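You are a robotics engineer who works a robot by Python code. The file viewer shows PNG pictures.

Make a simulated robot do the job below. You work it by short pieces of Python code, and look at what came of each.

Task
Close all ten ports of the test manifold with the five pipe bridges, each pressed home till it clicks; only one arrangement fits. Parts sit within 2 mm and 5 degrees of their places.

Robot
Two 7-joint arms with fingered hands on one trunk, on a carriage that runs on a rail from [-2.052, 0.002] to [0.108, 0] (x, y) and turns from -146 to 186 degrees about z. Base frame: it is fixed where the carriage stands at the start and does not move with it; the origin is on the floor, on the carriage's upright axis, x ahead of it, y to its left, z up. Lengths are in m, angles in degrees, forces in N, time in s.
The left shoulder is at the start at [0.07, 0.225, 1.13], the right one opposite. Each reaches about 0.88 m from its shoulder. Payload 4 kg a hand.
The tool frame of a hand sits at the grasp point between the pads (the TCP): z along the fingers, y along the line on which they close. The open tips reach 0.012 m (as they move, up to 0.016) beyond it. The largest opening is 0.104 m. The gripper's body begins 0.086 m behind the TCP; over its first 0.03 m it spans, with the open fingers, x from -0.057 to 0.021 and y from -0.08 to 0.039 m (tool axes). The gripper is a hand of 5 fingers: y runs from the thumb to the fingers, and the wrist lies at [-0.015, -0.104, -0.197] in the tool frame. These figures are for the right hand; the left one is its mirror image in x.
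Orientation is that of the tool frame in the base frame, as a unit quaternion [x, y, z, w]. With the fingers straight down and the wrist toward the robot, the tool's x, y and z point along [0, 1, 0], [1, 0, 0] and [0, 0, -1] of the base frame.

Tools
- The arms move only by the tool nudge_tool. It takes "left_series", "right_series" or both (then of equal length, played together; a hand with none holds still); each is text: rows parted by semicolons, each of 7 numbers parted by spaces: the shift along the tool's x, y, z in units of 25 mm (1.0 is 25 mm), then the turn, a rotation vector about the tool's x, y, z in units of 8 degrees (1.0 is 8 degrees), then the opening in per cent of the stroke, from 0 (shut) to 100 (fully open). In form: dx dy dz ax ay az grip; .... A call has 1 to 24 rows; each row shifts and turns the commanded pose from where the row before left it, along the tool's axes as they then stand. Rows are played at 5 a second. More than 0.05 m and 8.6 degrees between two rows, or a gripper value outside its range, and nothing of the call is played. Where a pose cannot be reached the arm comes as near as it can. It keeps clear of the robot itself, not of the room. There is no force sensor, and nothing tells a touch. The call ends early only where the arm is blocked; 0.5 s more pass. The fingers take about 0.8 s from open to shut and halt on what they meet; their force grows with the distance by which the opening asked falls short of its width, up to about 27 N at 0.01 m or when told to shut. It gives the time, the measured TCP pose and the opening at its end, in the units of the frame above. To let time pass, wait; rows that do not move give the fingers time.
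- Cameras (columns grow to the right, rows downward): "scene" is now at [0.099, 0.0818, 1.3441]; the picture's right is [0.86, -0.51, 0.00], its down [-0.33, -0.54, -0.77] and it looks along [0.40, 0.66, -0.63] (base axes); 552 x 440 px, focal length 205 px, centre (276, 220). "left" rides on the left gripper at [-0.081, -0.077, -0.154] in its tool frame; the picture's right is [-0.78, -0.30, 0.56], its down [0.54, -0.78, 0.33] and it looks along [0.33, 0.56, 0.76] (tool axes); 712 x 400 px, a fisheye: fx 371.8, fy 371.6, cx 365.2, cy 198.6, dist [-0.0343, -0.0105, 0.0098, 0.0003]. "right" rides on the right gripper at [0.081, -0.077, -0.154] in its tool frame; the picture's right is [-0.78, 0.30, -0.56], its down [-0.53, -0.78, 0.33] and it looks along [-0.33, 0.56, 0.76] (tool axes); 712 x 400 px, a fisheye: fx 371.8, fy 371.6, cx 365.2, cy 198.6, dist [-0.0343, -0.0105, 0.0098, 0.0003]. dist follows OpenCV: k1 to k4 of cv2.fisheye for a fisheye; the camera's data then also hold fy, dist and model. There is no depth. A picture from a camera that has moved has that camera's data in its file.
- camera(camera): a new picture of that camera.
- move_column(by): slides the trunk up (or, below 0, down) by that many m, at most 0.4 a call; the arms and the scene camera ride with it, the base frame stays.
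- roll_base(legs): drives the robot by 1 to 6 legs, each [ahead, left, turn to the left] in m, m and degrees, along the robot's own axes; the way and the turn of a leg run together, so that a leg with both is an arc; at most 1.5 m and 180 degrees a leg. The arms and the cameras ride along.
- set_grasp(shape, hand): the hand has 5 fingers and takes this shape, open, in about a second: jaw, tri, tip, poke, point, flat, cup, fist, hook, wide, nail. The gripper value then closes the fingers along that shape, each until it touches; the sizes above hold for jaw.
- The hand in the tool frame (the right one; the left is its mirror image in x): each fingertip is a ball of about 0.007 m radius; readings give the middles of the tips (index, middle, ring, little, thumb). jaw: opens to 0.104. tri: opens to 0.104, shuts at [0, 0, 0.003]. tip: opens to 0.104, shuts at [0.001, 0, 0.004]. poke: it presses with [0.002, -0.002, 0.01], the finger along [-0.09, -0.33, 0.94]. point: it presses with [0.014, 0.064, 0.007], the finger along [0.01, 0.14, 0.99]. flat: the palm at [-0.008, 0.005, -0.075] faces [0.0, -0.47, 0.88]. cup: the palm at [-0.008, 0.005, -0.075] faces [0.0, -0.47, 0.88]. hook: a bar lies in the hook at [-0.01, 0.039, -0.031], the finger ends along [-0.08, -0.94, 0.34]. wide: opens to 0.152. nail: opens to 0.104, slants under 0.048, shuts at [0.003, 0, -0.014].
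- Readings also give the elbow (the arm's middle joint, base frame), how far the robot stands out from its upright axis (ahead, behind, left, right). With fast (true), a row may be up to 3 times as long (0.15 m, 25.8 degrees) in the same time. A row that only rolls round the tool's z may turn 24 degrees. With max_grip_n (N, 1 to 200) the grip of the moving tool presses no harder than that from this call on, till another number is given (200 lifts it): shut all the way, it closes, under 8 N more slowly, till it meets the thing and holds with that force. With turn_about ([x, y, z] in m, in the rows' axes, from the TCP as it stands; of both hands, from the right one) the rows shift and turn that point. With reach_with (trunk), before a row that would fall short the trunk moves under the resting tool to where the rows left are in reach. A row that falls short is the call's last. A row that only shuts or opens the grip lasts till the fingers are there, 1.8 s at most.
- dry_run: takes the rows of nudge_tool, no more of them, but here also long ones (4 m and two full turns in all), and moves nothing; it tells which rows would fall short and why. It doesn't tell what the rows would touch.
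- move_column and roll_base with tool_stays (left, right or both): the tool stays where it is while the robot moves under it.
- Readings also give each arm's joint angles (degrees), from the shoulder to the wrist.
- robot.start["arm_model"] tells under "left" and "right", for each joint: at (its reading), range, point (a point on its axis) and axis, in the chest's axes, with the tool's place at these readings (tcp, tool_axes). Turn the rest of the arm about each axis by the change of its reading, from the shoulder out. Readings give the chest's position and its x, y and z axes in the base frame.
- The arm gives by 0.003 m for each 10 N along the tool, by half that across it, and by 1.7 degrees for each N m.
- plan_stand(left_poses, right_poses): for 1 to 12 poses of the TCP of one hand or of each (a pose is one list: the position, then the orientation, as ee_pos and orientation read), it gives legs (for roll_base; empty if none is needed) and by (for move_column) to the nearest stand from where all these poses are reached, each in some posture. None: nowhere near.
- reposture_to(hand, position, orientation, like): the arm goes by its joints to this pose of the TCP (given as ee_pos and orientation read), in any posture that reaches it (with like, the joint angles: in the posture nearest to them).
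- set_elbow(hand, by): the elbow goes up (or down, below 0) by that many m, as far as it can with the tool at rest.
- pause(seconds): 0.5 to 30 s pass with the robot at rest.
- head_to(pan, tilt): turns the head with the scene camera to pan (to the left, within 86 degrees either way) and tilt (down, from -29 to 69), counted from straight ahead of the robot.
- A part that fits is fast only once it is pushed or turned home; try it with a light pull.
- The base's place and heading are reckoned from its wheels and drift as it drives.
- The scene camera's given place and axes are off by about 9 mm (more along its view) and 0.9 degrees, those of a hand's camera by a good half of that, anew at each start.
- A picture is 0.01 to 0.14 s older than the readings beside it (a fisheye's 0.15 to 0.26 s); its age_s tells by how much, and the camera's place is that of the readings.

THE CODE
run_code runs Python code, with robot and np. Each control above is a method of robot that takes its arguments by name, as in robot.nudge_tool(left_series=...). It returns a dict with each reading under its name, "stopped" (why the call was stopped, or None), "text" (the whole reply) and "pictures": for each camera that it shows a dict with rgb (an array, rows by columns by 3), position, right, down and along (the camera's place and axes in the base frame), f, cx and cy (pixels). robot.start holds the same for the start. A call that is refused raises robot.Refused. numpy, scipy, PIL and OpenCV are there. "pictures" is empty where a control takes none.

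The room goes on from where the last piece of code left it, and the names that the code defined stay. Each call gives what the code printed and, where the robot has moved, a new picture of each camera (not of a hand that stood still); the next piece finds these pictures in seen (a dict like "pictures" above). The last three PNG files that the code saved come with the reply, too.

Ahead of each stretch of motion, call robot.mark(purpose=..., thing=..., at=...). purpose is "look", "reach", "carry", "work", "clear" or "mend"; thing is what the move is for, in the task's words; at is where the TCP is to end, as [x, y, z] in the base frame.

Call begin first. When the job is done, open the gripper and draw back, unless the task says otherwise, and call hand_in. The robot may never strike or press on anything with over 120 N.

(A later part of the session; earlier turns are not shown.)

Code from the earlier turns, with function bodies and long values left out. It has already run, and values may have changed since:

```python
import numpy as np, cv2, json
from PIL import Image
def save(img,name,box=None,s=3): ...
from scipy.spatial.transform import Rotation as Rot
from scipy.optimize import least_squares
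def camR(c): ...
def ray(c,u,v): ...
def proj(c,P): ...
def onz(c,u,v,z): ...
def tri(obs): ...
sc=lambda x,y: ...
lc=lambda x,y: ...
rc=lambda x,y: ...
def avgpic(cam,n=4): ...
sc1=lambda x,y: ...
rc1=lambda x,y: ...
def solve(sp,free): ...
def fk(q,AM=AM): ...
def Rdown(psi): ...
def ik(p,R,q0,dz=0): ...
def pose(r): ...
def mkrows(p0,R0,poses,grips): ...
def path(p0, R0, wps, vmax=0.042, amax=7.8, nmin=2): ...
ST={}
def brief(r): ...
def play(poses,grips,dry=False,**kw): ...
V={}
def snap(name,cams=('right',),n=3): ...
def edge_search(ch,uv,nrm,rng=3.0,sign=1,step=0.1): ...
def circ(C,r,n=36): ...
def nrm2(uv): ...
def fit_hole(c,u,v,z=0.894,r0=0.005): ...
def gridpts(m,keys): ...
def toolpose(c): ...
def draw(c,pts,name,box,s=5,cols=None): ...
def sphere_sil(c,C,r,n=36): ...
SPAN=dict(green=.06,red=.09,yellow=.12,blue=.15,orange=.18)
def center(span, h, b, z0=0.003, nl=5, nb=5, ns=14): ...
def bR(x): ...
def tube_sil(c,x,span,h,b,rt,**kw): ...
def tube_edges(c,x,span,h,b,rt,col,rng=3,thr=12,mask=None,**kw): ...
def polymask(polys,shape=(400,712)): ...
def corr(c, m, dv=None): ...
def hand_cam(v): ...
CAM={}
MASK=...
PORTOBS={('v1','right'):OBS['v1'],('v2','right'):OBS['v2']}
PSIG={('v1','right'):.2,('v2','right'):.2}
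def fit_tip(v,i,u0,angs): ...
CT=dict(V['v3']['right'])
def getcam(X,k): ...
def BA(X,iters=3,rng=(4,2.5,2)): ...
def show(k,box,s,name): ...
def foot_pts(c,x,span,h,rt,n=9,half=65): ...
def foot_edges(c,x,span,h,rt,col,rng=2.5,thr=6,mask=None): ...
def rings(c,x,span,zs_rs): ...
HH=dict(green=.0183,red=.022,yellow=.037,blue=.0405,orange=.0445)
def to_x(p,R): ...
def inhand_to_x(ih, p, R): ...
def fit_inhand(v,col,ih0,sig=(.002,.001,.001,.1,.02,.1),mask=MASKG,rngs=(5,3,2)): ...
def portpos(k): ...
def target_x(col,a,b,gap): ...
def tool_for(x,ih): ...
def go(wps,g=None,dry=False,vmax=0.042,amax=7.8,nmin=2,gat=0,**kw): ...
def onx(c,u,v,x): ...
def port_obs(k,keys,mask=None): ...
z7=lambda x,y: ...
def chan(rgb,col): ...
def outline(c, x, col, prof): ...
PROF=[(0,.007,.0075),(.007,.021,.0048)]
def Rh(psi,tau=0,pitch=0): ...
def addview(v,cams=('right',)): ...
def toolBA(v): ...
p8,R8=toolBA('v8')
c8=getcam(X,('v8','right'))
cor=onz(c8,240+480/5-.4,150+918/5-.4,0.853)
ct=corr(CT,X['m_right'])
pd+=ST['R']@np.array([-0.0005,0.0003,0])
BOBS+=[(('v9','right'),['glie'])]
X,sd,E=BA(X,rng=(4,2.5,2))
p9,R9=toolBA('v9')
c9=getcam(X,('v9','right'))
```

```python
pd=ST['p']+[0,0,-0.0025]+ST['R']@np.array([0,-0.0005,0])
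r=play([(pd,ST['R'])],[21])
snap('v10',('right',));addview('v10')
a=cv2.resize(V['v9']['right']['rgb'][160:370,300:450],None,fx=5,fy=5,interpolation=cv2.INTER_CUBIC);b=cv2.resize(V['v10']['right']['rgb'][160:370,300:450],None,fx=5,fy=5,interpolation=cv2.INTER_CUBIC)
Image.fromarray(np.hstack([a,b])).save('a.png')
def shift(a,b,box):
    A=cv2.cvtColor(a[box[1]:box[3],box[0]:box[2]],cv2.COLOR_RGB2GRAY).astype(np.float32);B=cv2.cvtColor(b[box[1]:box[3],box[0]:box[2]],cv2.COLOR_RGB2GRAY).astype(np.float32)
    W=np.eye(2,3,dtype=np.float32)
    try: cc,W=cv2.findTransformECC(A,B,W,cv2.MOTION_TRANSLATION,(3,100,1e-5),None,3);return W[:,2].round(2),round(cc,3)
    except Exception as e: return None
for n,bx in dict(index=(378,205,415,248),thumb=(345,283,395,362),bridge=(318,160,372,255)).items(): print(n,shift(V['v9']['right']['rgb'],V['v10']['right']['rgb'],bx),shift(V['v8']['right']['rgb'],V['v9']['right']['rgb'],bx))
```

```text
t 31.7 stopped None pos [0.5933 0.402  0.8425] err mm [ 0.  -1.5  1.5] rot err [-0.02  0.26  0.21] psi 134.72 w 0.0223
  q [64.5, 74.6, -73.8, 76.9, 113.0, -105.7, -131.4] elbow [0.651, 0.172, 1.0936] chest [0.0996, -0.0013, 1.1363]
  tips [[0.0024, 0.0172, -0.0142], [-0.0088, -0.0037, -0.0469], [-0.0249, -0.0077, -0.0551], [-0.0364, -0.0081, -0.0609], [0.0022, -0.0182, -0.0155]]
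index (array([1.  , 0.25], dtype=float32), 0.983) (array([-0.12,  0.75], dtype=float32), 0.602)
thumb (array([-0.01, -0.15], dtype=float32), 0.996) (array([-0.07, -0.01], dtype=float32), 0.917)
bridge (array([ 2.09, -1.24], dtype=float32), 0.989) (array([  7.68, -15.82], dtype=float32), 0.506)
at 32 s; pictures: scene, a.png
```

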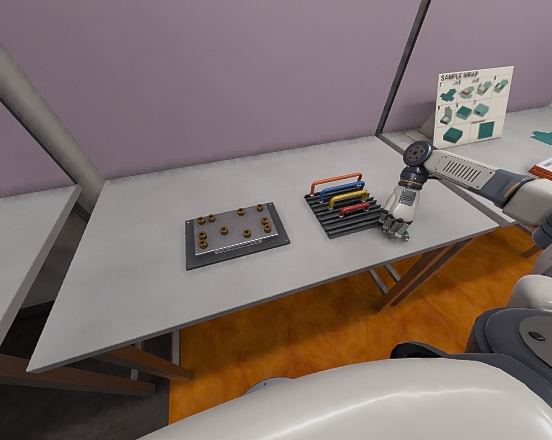

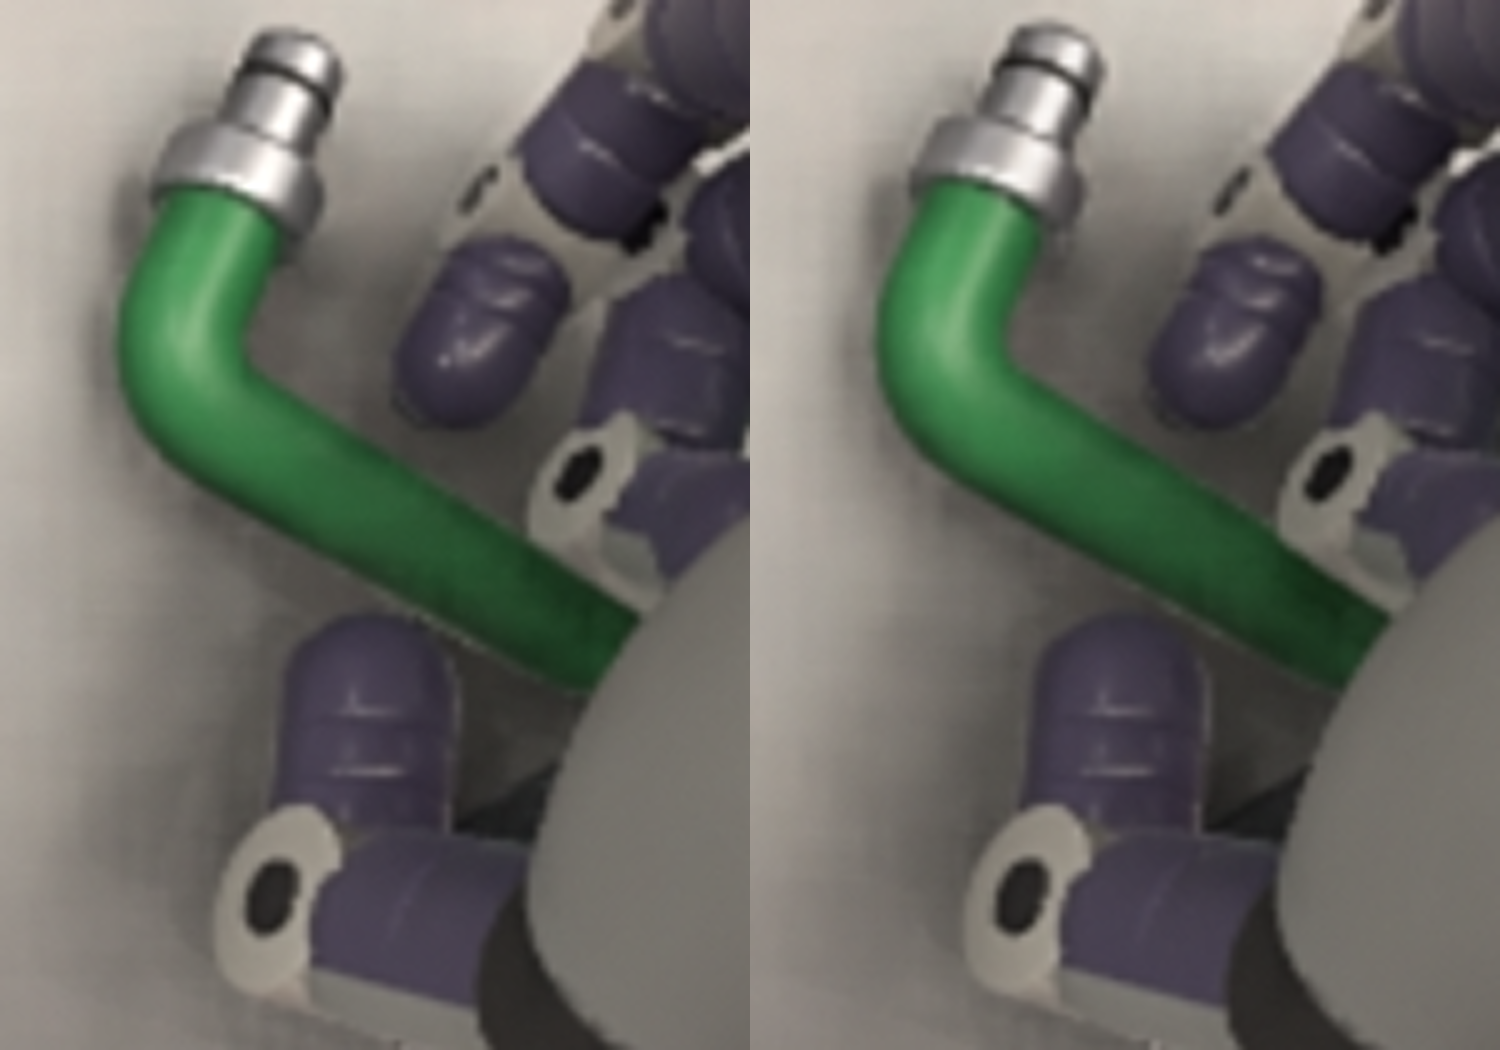

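```python
r=play([(ST['p'],ST['R'])],[0],max_grip_n=5)
snap('v11',('right',));addview('v11')
save(V['v11']['right']['rgb'],'a.png',(280,150,480,370),5)
```

```text
t 32.5 stopped None pos [0.5918 0.4024 0.8422] err mm [-1.5 -1.1  1.2] rot err [-0.12  0.3   0.32] psi 134.82 w 0.0123
  q [64.5, 74.6, -73.8, 77.1, 113.2, -105.7, -131.3] elbow [0.651, 0.172, 1.0936] chest [0.0995, -0.0011, 1.1362]
  tips [[0.0032, 0.0125, -0.0139], [-0.0088, -0.0037, -0.0469], [-0.0249, -0.0077, -0.0551], [-0.0364, -0.0081, -0.0609], [0.002, -0.0141, -0.0148]]
at 32 s; pictures: scene, right, a.png
```

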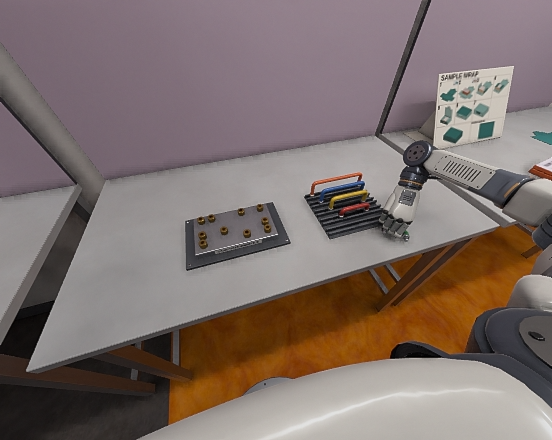

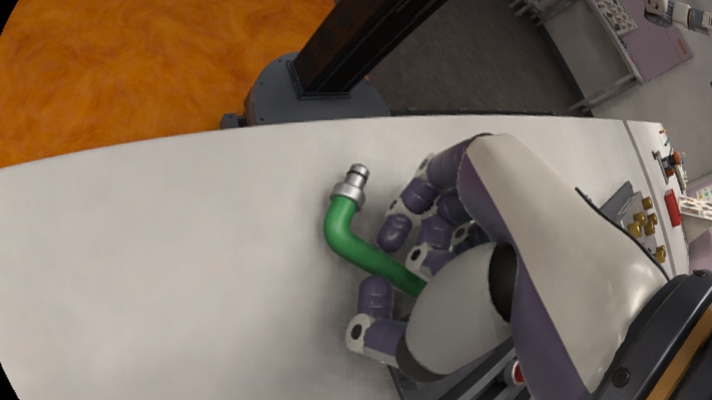

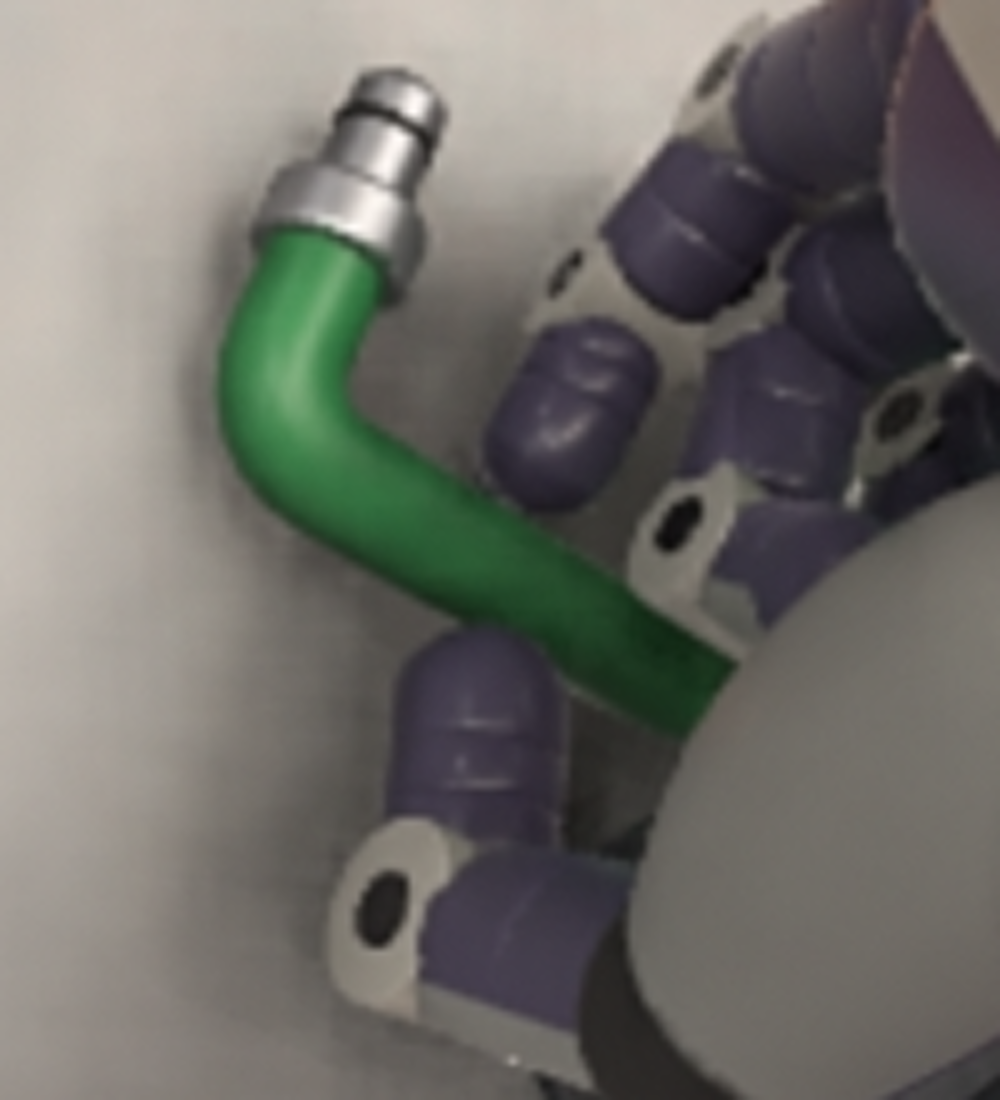

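```python
p,R=ST['p'],ST['R']
r=play([(p,R),(p,R),(p+[0,0,.004],R),(p+[0,0,.012],R)],[0]*4)
snap('v12',('right','scene'));addview('v12',('right','scene'))
save(V['v12']['right']['rgb'],'a.png',(280,150,480,370),5)
save(V['v12']['scene']['rgb'],'b.png',(365,195,435,255),12)
```

```text
t 33.8 stopped None pos [0.5937 0.4013 0.8516] err mm [ 0.4 -2.2 -1.4] rot err [-0.12  0.3   0.32] psi 134.82 w 0.0081
  q [65.2, 75.0, -73.2, 77.5, 113.2, -106.8, -130.7] elbow [0.6459, 0.1707, 1.0966] chest [0.1006, -0.0001, 1.1357]
  tips [[0.0031, 0.0106, -0.0141], [-0.0093, -0.0035, -0.0566], [-0.0249, -0.0062, -0.0641], [-0.0357, -0.0055, -0.0689], [0.0016, -0.0131, -0.0149]]
at 34 s; pictures: scene, right, a.png, b.png
```

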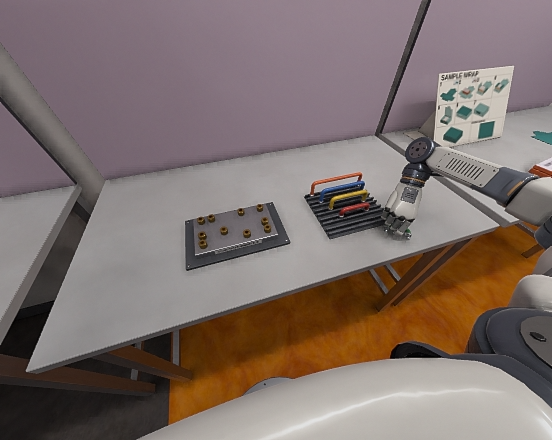

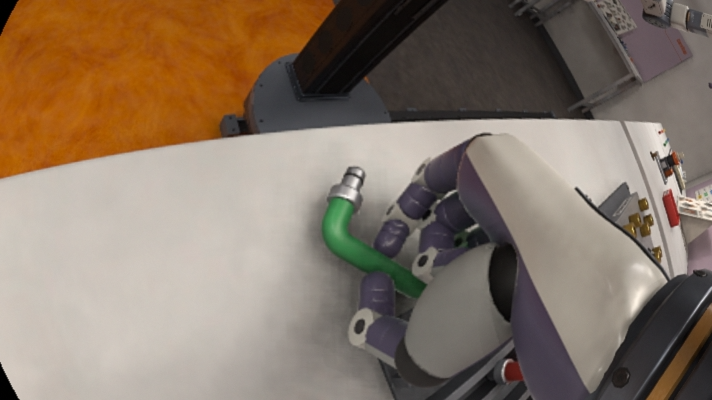

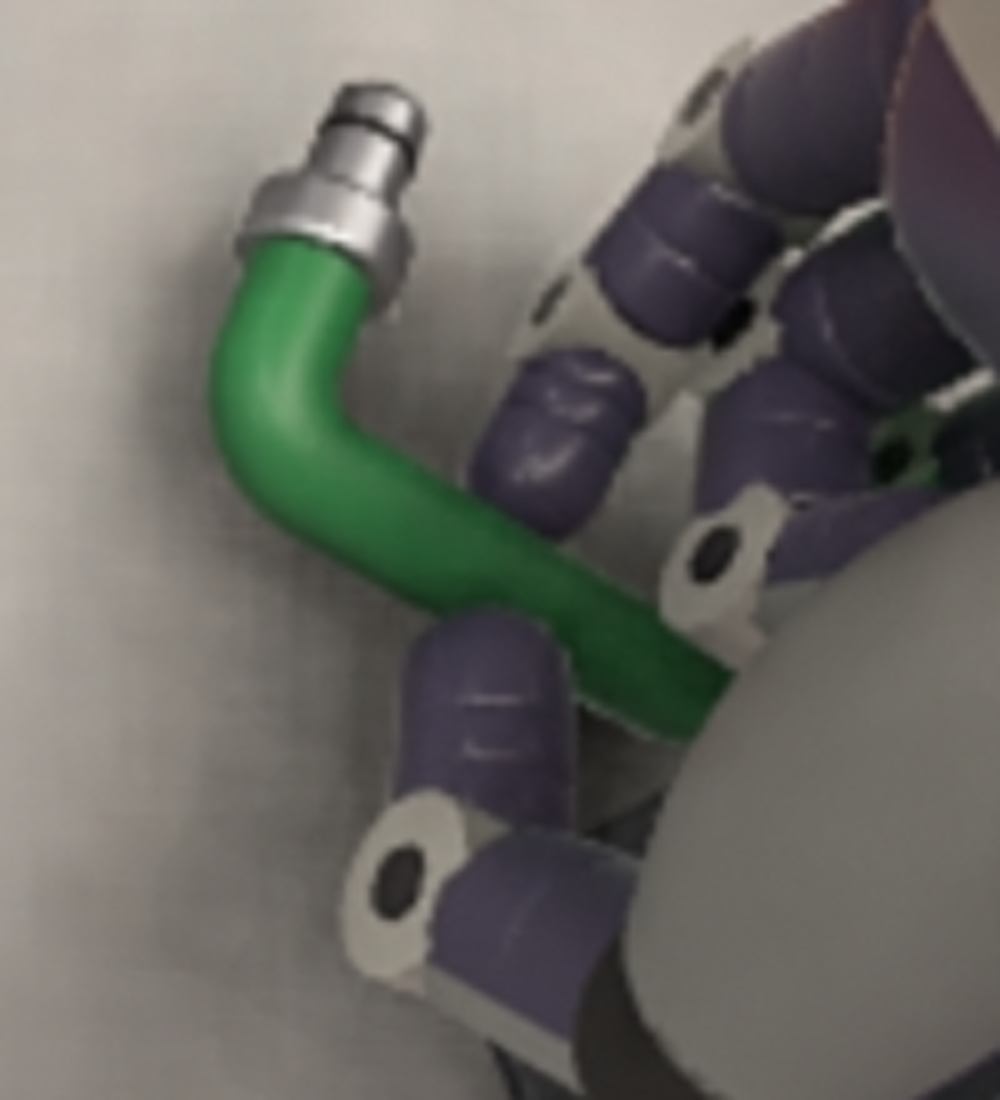

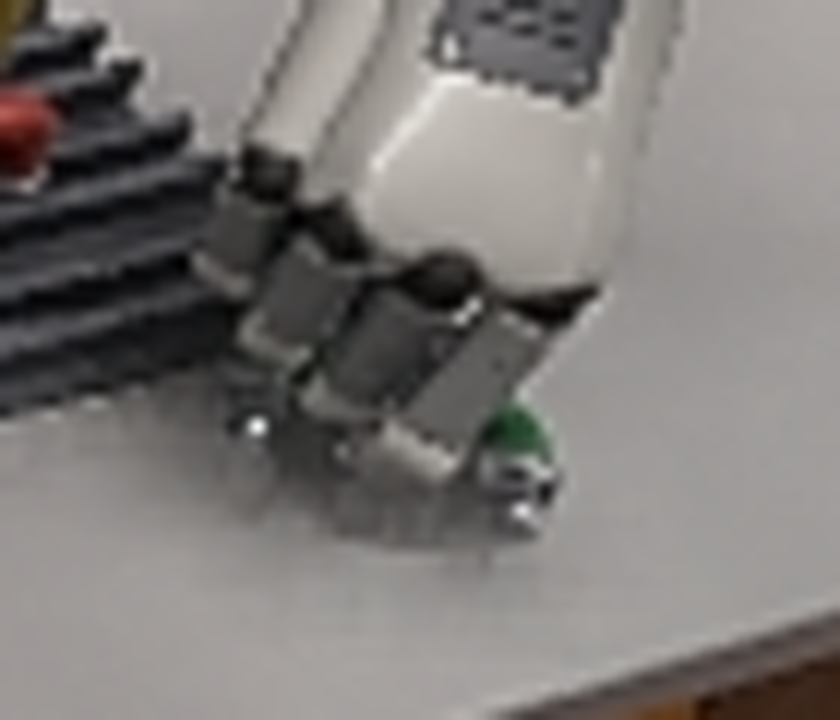

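```python
c2=getcam(X,('v2','right'));c6=getcam(X,('v6','right'));c1=getcam(X,('v1','right'));c4=getcam(X,('v4','right'))
z2=lambda x,y:(130+(x+.5)/4-.5,40+(y+.5)/4-.5)
print('block NL',tri([(c2,)+z2(170,160),(c1,)+rc1(216,607)[1:],(c6,227.5,194)]))
print('block NR',tri([(c2,)+z2(545,1006),(c4,530+92/10-.45,85+580/10-.45)]))
zb=0.8815
for n,xy in dict(NL=(170,160),NR=(545,1006),FR=(955,778),FL=(588,80)).items(): print(n,onz(c2,*z2(*xy),zb))
print('plate NL',tri([(c2,)+z2(55,138),(c1,)+rc1(40,636)[1:],(c6,220,154.5)]))
for n,xy in dict(NL=(55,138),NR=(500,1168),FR=(1019,851),FL=(591,36)).items(): print(n,onz(c2,*z2(*xy),0.856))
MASKN=polymask([[(358,283),(368,270),(384,270),(395,282),(396,318),(410,312),(426,282),(412,272),(412,250),(420,215),(500,200),(712,235),(712,400),(340,400),(340,335)]])
ihn,c,img=fit_inhand('v12','green',np.array([.0023,-.0012,-.0140,0,0,np.radians(90)]),sig=(.002,.001,.001,.1,.1,.3),mask=MASKN)
_=draw(c,img+[outline(c,inhand_to_x(ihn,np.zeros(3),np.eye(3)),'green',PROF)],'a.png',(280,150,480,370),5,cols=[(255,0,255),(255,255,0),(0,255,255)])
q0=np.array(ST['r']['right_joint angles'])
for n,p,psi,tau in [('a',[.36,.40,.885],100,10),('blk',[.28,.555,.89],90,50),('blk',[.25,.555,.90],90,25),('AE',[.039,.555,.92],90,30),('AE',[.039,.555,.92],90,50)]:
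    q,e,el=ik(p,Rh(psi,tau),q0); print(n,psi,tau,q.round(0),round(e,1),el)
print(Rh(90,45))
```

```text
block NL (array([0.0148, 0.474 , 0.8785]), [array([-0.5, -0. ]), array([ 0.2, -0.2]), array([0.2, 0.3])])
block NR (array([0.2426, 0.4725, 0.8807]), [array([ 0.1, -0. ]), array([-0.1, -0.1])])
NL [0.0169 0.4734 0.8815]
NR [0.2425 0.472  0.8815]
FR [0.2439 0.6026 0.8815]
FL [0.0175 0.6033 0.8815]
plate NL (array([-0.0164,  0.4518,  0.8574]), [array([-0.4, -0.2]), array([ 0.2, -0.5]), array([-0.5,  0.4])])
NL [-0.017   0.4526  0.856 ]
NR [0.2716 0.4511 0.856 ]
FR [0.2735 0.6307 0.856 ]
FL [-0.017   0.6329  0.856 ]
inhand mm [  2.22  -2.82 -14.65] deg [-1.15 -3.65 86.29] sd [0.22 0.36 0.68] [0.79 1.44 1.17] n 62 9 cost 22.5
a 100 10 [ 69.  72. -72. 119. 106. -76. -56.] 0.0 [0.6415 0.1903 1.0913]
blk 90 50 [  97.   25. -106.   84.   90.  -89.  -31.] 0.0 [0.4509 0.3864 1.1611]
blk 90 25 [ 89.  35. -90.  88.  96. -80. -38.] 0.0 [0.5043 0.3609 1.1246]
AE 90 30 [ 92.   1. -92.  65.  96. -83. -26.] 0.0 [0.3096 0.4116 1.144 ]
AE 90 50 [ 94. -14. -99.  47.  93. -97. -29.] 0.0 [0.2236 0.3964 1.1491]
[[-0.     -0.7071  0.7071]
 [-1.      0.     -0.    ]
 [ 0.     -0.7071 -0.7071]]
at 34 s; pictures: a.png
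```

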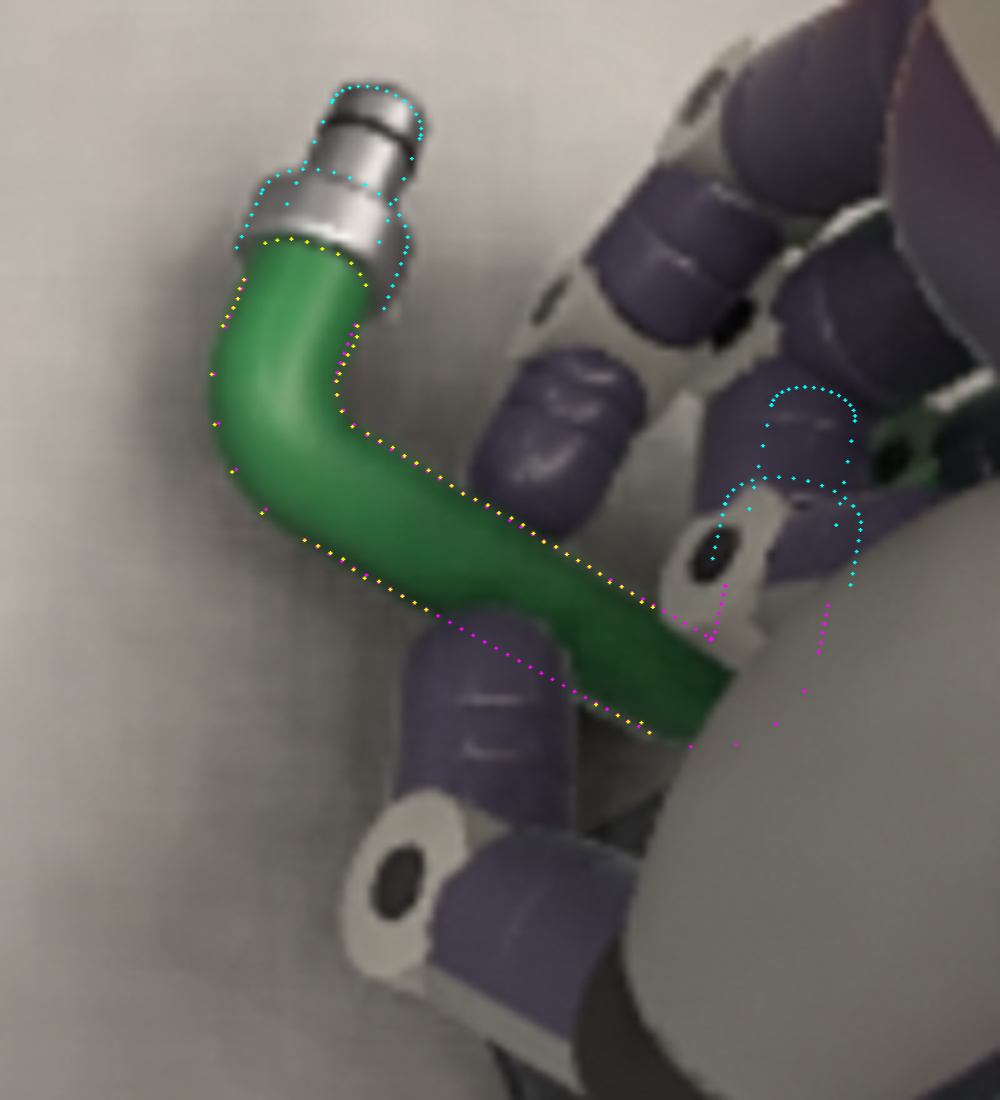

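```python
def bar_to_tool(pb,R,ih): return np.array(pb)-R@ih[:3],R
pa=bar_to_tool([0.282,0.555,0.902],Rh(90,50),ihn)
robot.mark(purpose="mend",thing="green pipe bridge",at=pa[0].tolist())
p,R=ST['p'],ST['R']
wps=[(p+[0,0,.025],R),([.52,.395,.895],Rh(120,4)),([.36,.42,.90],Rh(98,22)),([.30,.52,.90],Rh(90,45)),pa]
go(wps,dry=True,vmax=0.03,amax=6)
r=go(wps,vmax=0.03,amax=6)
snap('v13',('right','scene'));addview('v13',('right','scene'))
ihn2,c,img=fit_inhand('v13','green',ihn,sig=(.002,.001,.001,.1,.1,.3),mask=MASKN)
_=draw(c,img+[outline(c,inhand_to_x(ihn2,np.zeros(3),np.eye(3)),'green',PROF)],'a.png',(260,130,480,370),5,cols=[(255,0,255),(255,255,0),(0,255,255)])
save(V['v13']['scene']['rgb'],'b.png',(240,170,330,250),10)
```

```text
18 rows
every row is in reach
right fingertips at the last pose, as now bent (base frame): [[0.274, 0.553, 0.891], [0.25, 0.565, 0.929], [0.246, 0.581, 0.935], [0.242, 0.592, 0.939], [0.288, 0.554, 0.909]]
t 37.9 stopped None pos [0.2893 0.5534 0.8957] err mm [-2.1 -3.8  5.3] rot err [-0.07  0.86  0.15] psi 90.15 w 0.0067
  q [83.0, 27.6, -84.2, 84.6, 76.8, -102.1, -34.4] elbow [0.4624, 0.3812, 1.0919] chest [0.1007, -0.0025, 1.1298]
  tips [[0.0043, 0.0096, -0.0145], [-0.0089, -0.0035, -0.0576], [-0.0247, -0.0057, -0.0638], [-0.0357, -0.0055, -0.0689], [0.0016, -0.0131, -0.0149]]
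inhand mm [  2.13  -3.95 -13.88] deg [-0.52 -5.62 90.8 ] sd [0.22 0.35 0.69] [0.82 1.59 1.5 ] n 62 9 cost 22.3
at 38 s; pictures: scene, right, a.png, b.png
```

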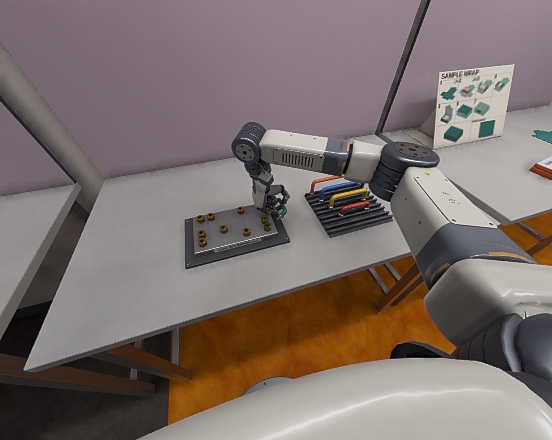

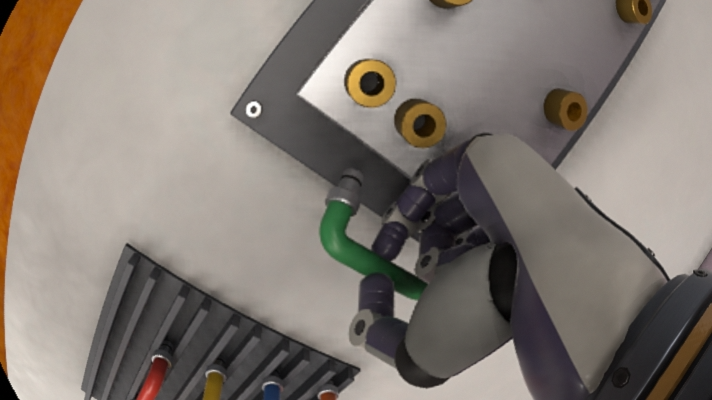

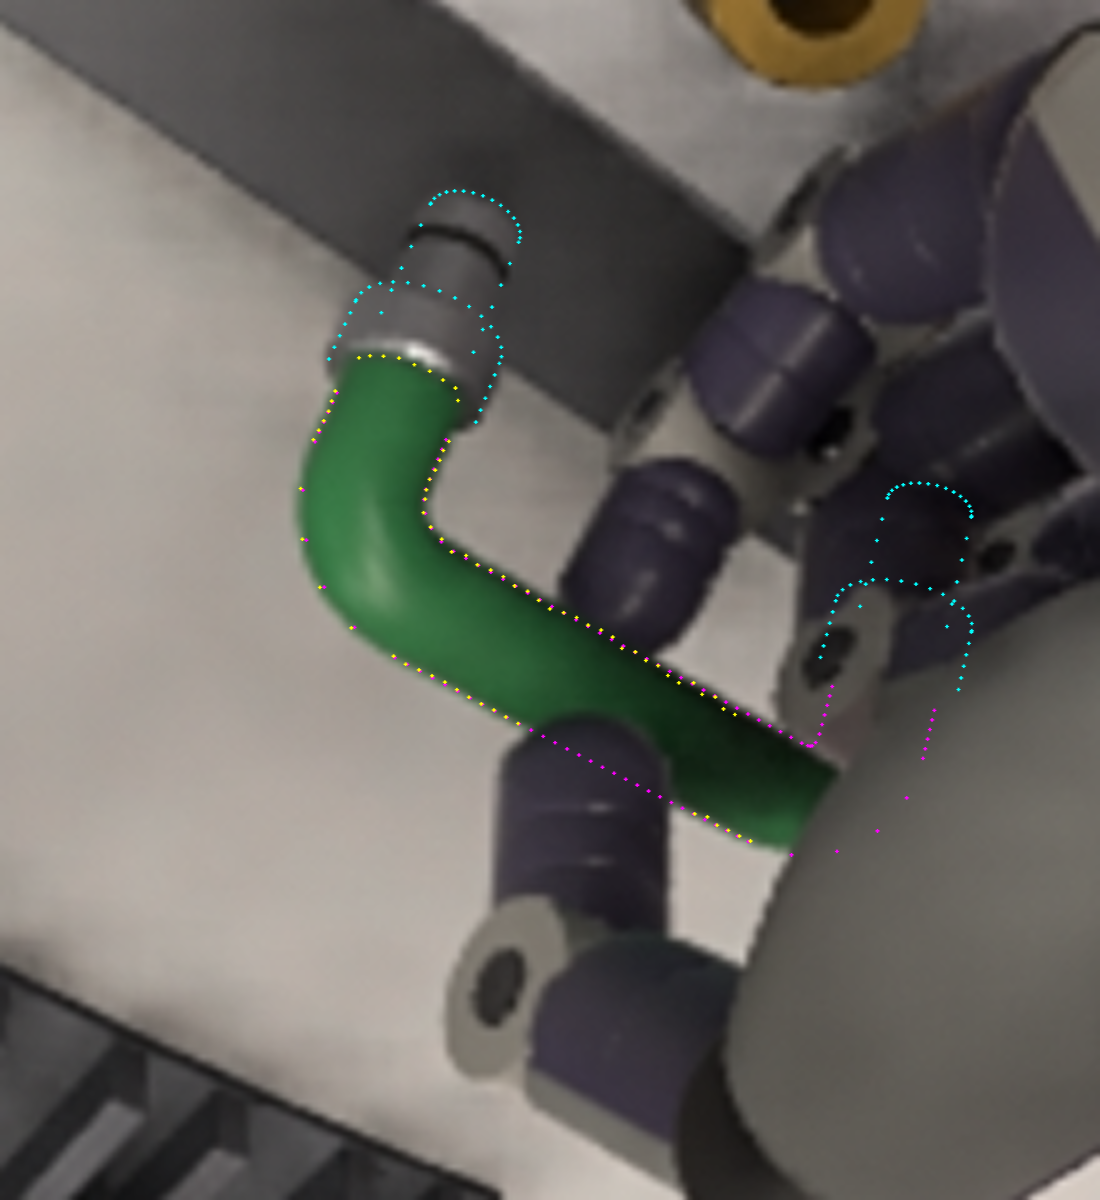

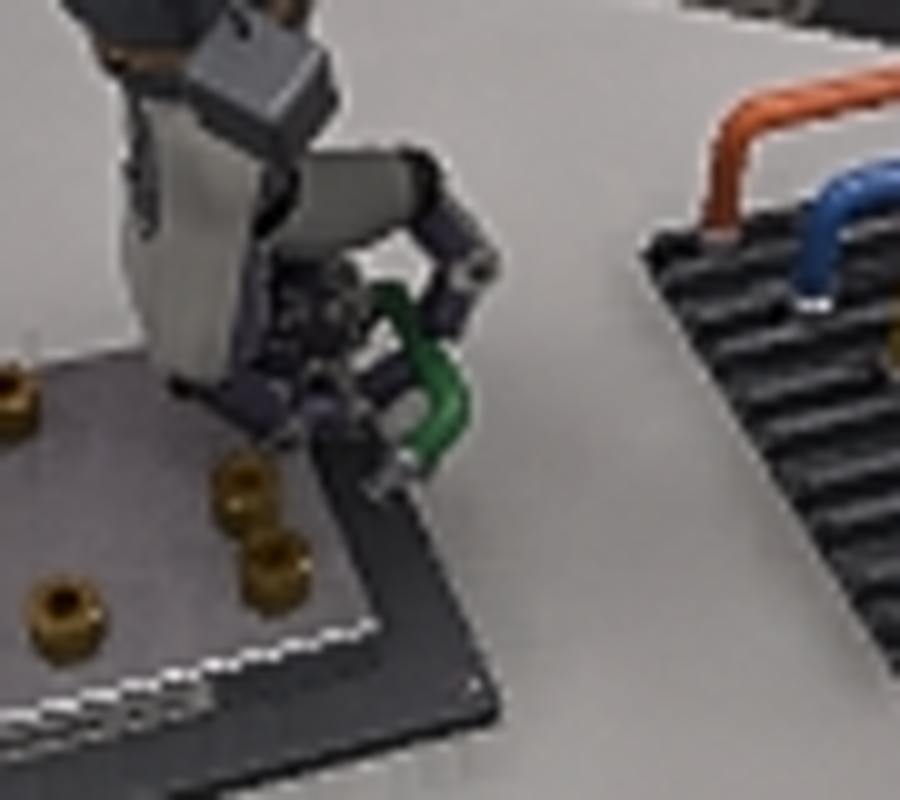

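```python
p,R=toolpose(V['v13']['right']);print(p,ST['p'],np.degrees(Rot.from_matrix(R@ST['R'].T).as_rotvec()))
PORTOBS['v13','right']=port_obs(('v13','right'),'JGC')
c=getcam(X,('v13','right'))
for k in 'JGC':print(k,proj(c,portpos(k)))
ct=corr(CT,X['m_right']);z13=lambda x,y:(260+(x+.5)/5-.5,130+(y+.5)/5-.5)
for n,xy,x in [('idx dip',(645,412),.012),('idx pip',(800,200),.0135),('mid dip',(830,655),-.001),('mid pip',(830,435),-.002),('ring ?',(995,555),-.017)]:
    q=onx(ct,*z13(*xy),x);print(n,q,p+R@(q-[.008,0,0]))
save(V['v13']['right']['rgb'],'a.png',(370,80,520,300),6)
```

```text
[0.2877 0.5537 0.8951] [0.2914 0.5572 0.8904] [-0.0215  1.0089  0.2325]
J [-1.69  1.11] 4.89 0.86 | G [-0.65  0.76] 4.97 0.79 | C [4.18 0.44] 4.6 0.79 | 
J [[364.0506  83.1683]]
G [[416.8388 125.3245]]
C [[568.5571 111.2566]]
idx dip [ 0.012   0.021  -0.0213] [0.2578 0.5496 0.8932]
idx pip [ 0.0135  0.0375 -0.0401] [0.2328 0.548  0.8932]
mid dip [-0.001  -0.0035 -0.0413] [0.2587 0.5626 0.9249]
mid pip [-0.002   0.0233 -0.032 ] [0.2482 0.5636 0.8986]
ring ? [-0.017   0.0153 -0.0416] [0.2461 0.5785 0.9109]
at 38 s; pictures: a.png
```

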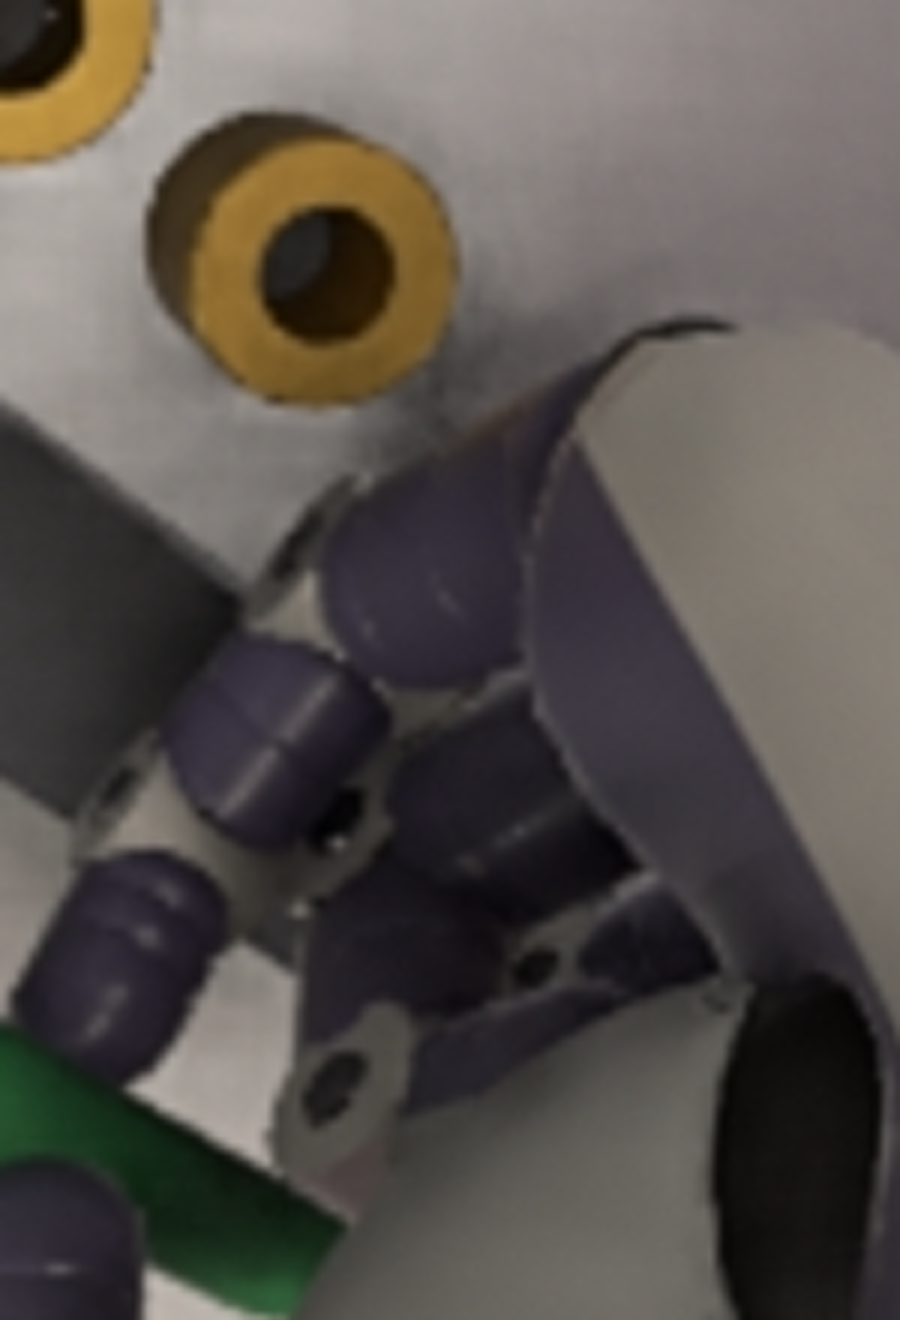

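```python
ihu=ihn2.copy(); ihu[3]=np.radians(-0.9); ihu[4]=np.radians(-4.2); ihu[5]=np.radians(89)
yGD=(portpos('G')[1]+portpos('D')[1])/2; print(portpos('G'),portpos('D'))
def xb(p,roll,yaw=89.8): return np.r_[p,np.radians(yaw),0,np.radians(roll)]
pa=tool_for(xb([0.268,yGD+0.001,0.917],45),ihu); print(pa, inhand_to_x(ihu,*pa))
robot.mark(purpose="mend",thing="green pipe bridge",at=pa[0].tolist())
r=go([(ST['p']+[0,0,0.016],ST['R']),pa],vmax=0.012)
snap('v14',('right','scene'));addview('v14',('right','scene'))
ihn3,c,img=fit_inhand('v14','green',ihn2,sig=(.002,.001,.001,.1,.1,.3),mask=MASKN)
_=draw(c,img+[outline(c,inhand_to_x(ihn3,np.zeros(3),np.eye(3)),'green',PROF)],'a.png',(260,90,480,370),4,cols=[(255,0,255),(255,255,0),(0,255,255)])
save(V['v14']['scene']['rgb'],'b.png',(240,170,330,250),10)
print(toolpose(V['v14']['right'])[0])
```

```text
[0.2187 0.5244 0.8956] [0.2189 0.5844 0.8956]
(array([0.2749, 0.5564, 0.9042]), array([[-0.0431, -0.7201,  0.6925],
       [-0.997 , -0.0132, -0.0757],
       [ 0.0636, -0.6937, -0.7174]])) [0.268  0.5554 0.917  1.5673 0.     0.7854]
t 38.9 stopped None pos [0.2746 0.5562 0.9038] err mm [-0.3 -0.2 -0.4] rot err [ 0.04 -0.09  0.14] psi 87.66 w 0.0078
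  q [83.2, 26.6, -81.9, 80.9, 82.2, -101.8, -34.3] elbow [0.4592, 0.3804, 1.0966] chest [0.1012, 0.0, 1.1308]
  tips [[0.0043, 0.0096, -0.0145], [-0.0089, -0.0035, -0.0576], [-0.0247, -0.0057, -0.0638], [-0.0357, -0.0055, -0.0689], [0.0016, -0.0131, -0.0149]]
inhand mm [  2.17  -3.62 -14.2 ] deg [-0.13 -4.14 88.55] sd [0.21 0.35 0.69] [0.77 1.48 1.28] n 60 9 cost 14.8
[0.2754 0.5557 0.9033]
at 39 s; pictures: scene, right, a.png, b.png
```

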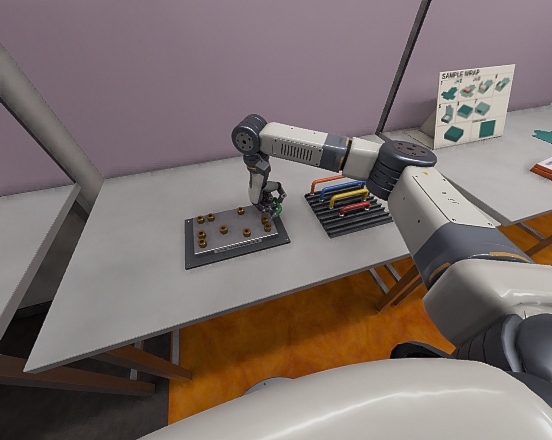

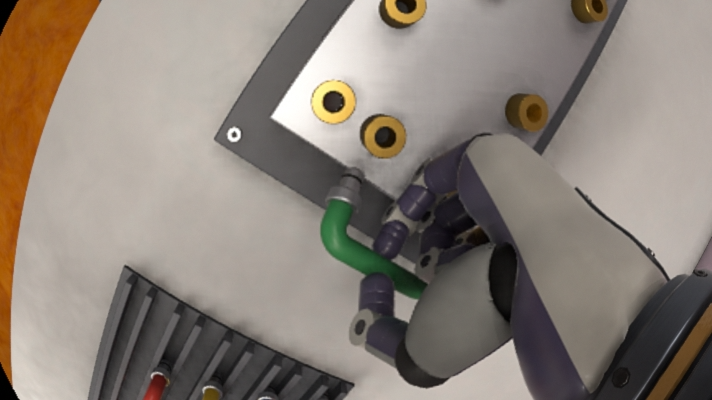

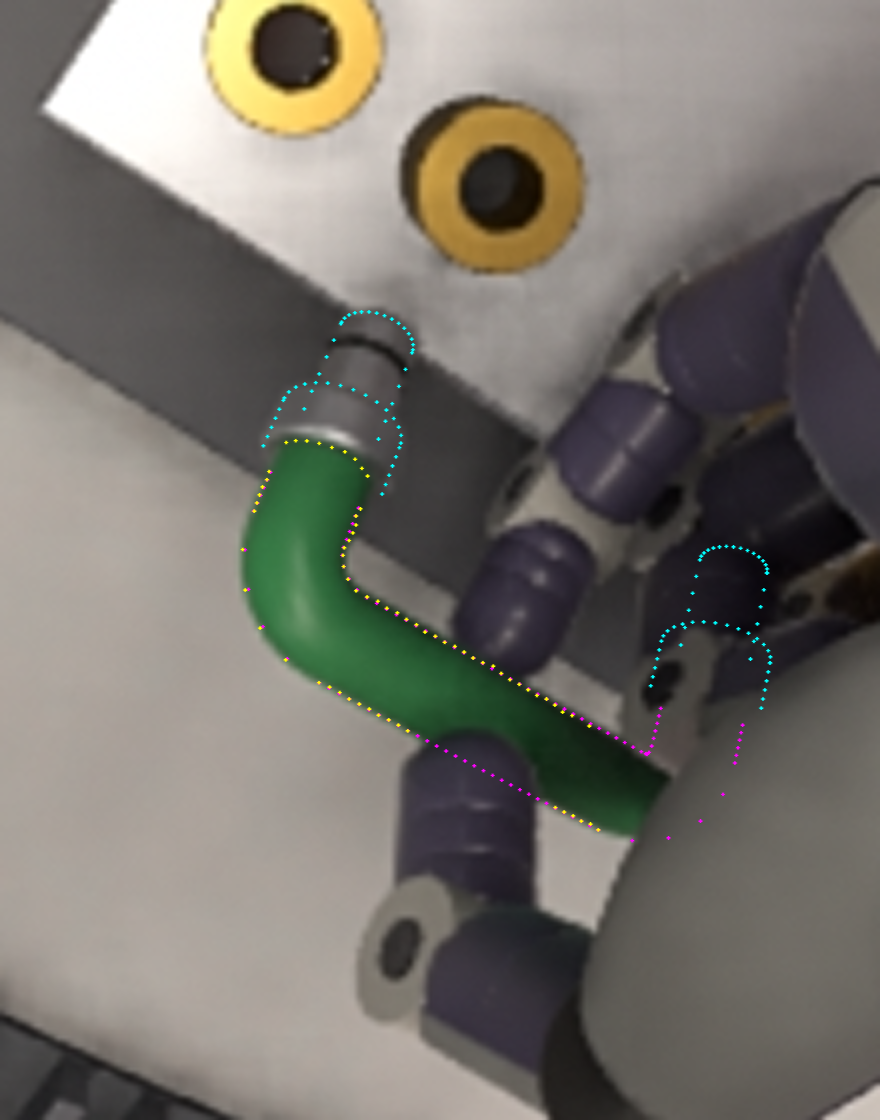

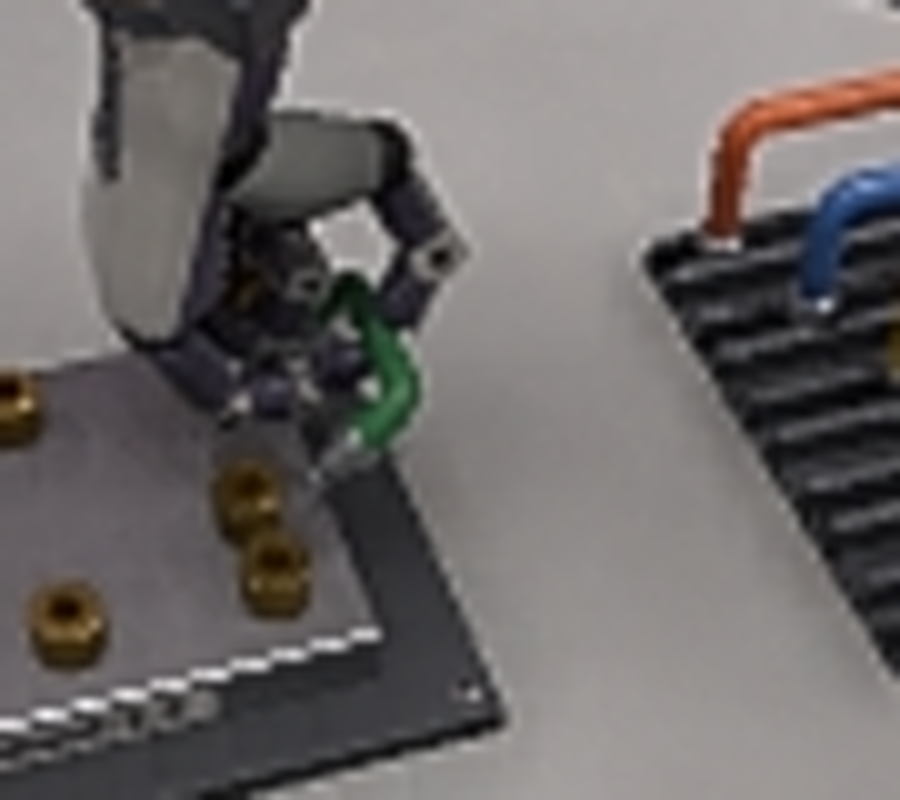

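```python
def fit_hole(c,u,v,z=0.894,r0=0.0052,rngs=(5,4,2.5,1.5,1.5)):
    ch=c['rgb'][...,0].astype(float); C=onz(c,u,v,z); r=r0
    for rg in rngs:
        uv=proj(c,circ(C,r)); n=nrm2(uv); rg=min(rg,0.55*np.linalg.norm(uv-uv.mean(0),axis=1).min()+.5); t,g,ok=edge_search(ch,uv,n,rng=rg,sign=1)
        ok&=g>3
        if ok.sum()<14: return None
        tg=uv+n*t[:,None]
        f=lambda x:np.r_[(np.sum((proj(c,circ([x[0],x[1],z],x[2]))-tg)*n,1))[ok],(x[2]-r0)*3000]
        s=least_squares(f,[C[0],C[1],r],loss='cauchy',f_scale=0.4,x_scale=1e-3); C=np.array([s.x[0],s.x[1],z]); r=s.x[2]
    return proj(c,C)[0],r,np.median(np.abs(s.fun))*1.48+(1-ok.mean()),C
def locate(v,keys,extra=None):
    k=(v,'right'); X['dv',k]=np.zeros(6); ob=port_obs(k,keys); ob.update(extra or {}); PORTOBS[k]=ob; PSIG[k]=.2
    ks=list(ob); uv=np.array([ob[n] for n in ks])
    f=lambda d:np.r_[(proj(corr(CAM[k],X['m_right'],d),gridpts(X['man'],ks))-uv).ravel()/.2,d/np.r_[[.001]*3,[.003]*3]]
    s=least_squares(f,np.zeros(6),x_scale=1e-3); X['dv',k]=s.x
    print('ports',ks,'dv',(s.x*1000).round(1),'res px',(s.fun[:-6]*.2).round(2)); return toolBA(v)
def tips_of(x,col):
    R=bR(x); return np.array([x[:3]+R@[sx*SPAN[col]/2,0,-HH[col]-0.021] for sx in(-1,1)])
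p,R=locate('v14','JGIC'); xw=inhand_to_x(ihn3,p,R); print(p-ST['p'],xw[:3],np.degrees(xw[3:]));print(tips_of(xw,'green'))
p,R=locate('v13','JGC'); print(p)
```

```text
J [ 4.61 -3.28] 5.2 0.29 | G [ 4.36 -3.04] 5.25 0.17 | C [ 3.46 -2.17] 5.33 0.16 | 
ports ['J', 'G', 'C'] dv [ 2.4 -0.8 -0.2 -0.3 -0.6  1.4] res px [-0.07  0.    0.05  0.01 -0.03  0.01]
[ 0.0025 -0.0012 -0.0008] [0.27   0.5541 0.9162] [90.4788  0.5888 44.5366]
[[0.2427 0.5236 0.8885]
 [0.2422 0.5836 0.8879]]
J [ 7.37 -0.04] 5.28 0.28 | G [7.28 0.11] 5.27 0.16 | C [5.34 0.08] 5.29 0.12 | 
ports ['J', 'G', 'C'] dv [ 2.  -2.4 -1.1  0.5 -0.5 -2. ] res px [ 0.02 -0.07 -0.08 -0.   -0.01  0.09]
[0.2905 0.5512 0.8943]
at 39 s; pictures: none, as the robot has not moved
```

```python
p14,R14=toolBA('v14'); OFF=p14-ST['p']; Rc0=ST['R'].copy(); pb_t=ihn3[:3].copy()
def arc(theta,dtau):
    t=np.radians(theta); bar=np.array([0.2294+0.0045*np.cos(t)+0.0393*np.sin(t),0.5548,0.8878+0.0393*np.cos(t)])
    R=Rot.from_euler('y',dtau,degrees=True).as_matrix()@Rc0
    return bar-R@pb_t-OFF,R
print(arc(45,0)[0],ST['p'],arc(20,8)[1])
ps_=[((ST['p']+arc(45,0)[0])/2,Rc0),arc(45,0),arc(41,1),arc(37,2),arc(33,3),arc(29,4),arc(25,5),arc(22,6)]
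robot.mark(purpose="mend",thing="green pipe bridge",at=ps_[-1][0].tolist())
r=play(ps_,[0]*len(ps_),max_grip_n=3)
snap('v15',('right','scene'));addview('v15',('right','scene'))
save(V['v15']['right']['rgb'],'a.png',(260,110,480,370),4)
save(V['v15']['scene']['rgb'],'b.png',(230,170,320,250),10)
```

```text
[0.2652 0.5571 0.9036] [0.2749 0.5564 0.9042] [[-0.0338 -0.8096  0.5859]
 [-0.997  -0.0132 -0.0757]
 [ 0.069  -0.5868 -0.8068]]
t 41.1 stopped None pos [0.2514 0.5562 0.9123] err mm [-0.3 -0.9  0.8] rot err [-0.07  0.3   0.1 ] psi 88.05 w 0.0071
  q [82.4, 26.4, -78.5, 81.0, 84.8, -99.7, -34.2] elbow [0.4579, 0.3792, 1.094] chest [0.1014, -0.0004, 1.1308]
  tips [[0.0031, 0.0105, -0.014], [-0.0087, -0.0039, -0.0542], [-0.0249, -0.006, -0.0612], [-0.0362, -0.0073, -0.0665], [0.003, -0.013, -0.0156]]
at 41 s; pictures: scene, right, a.png, b.png
```

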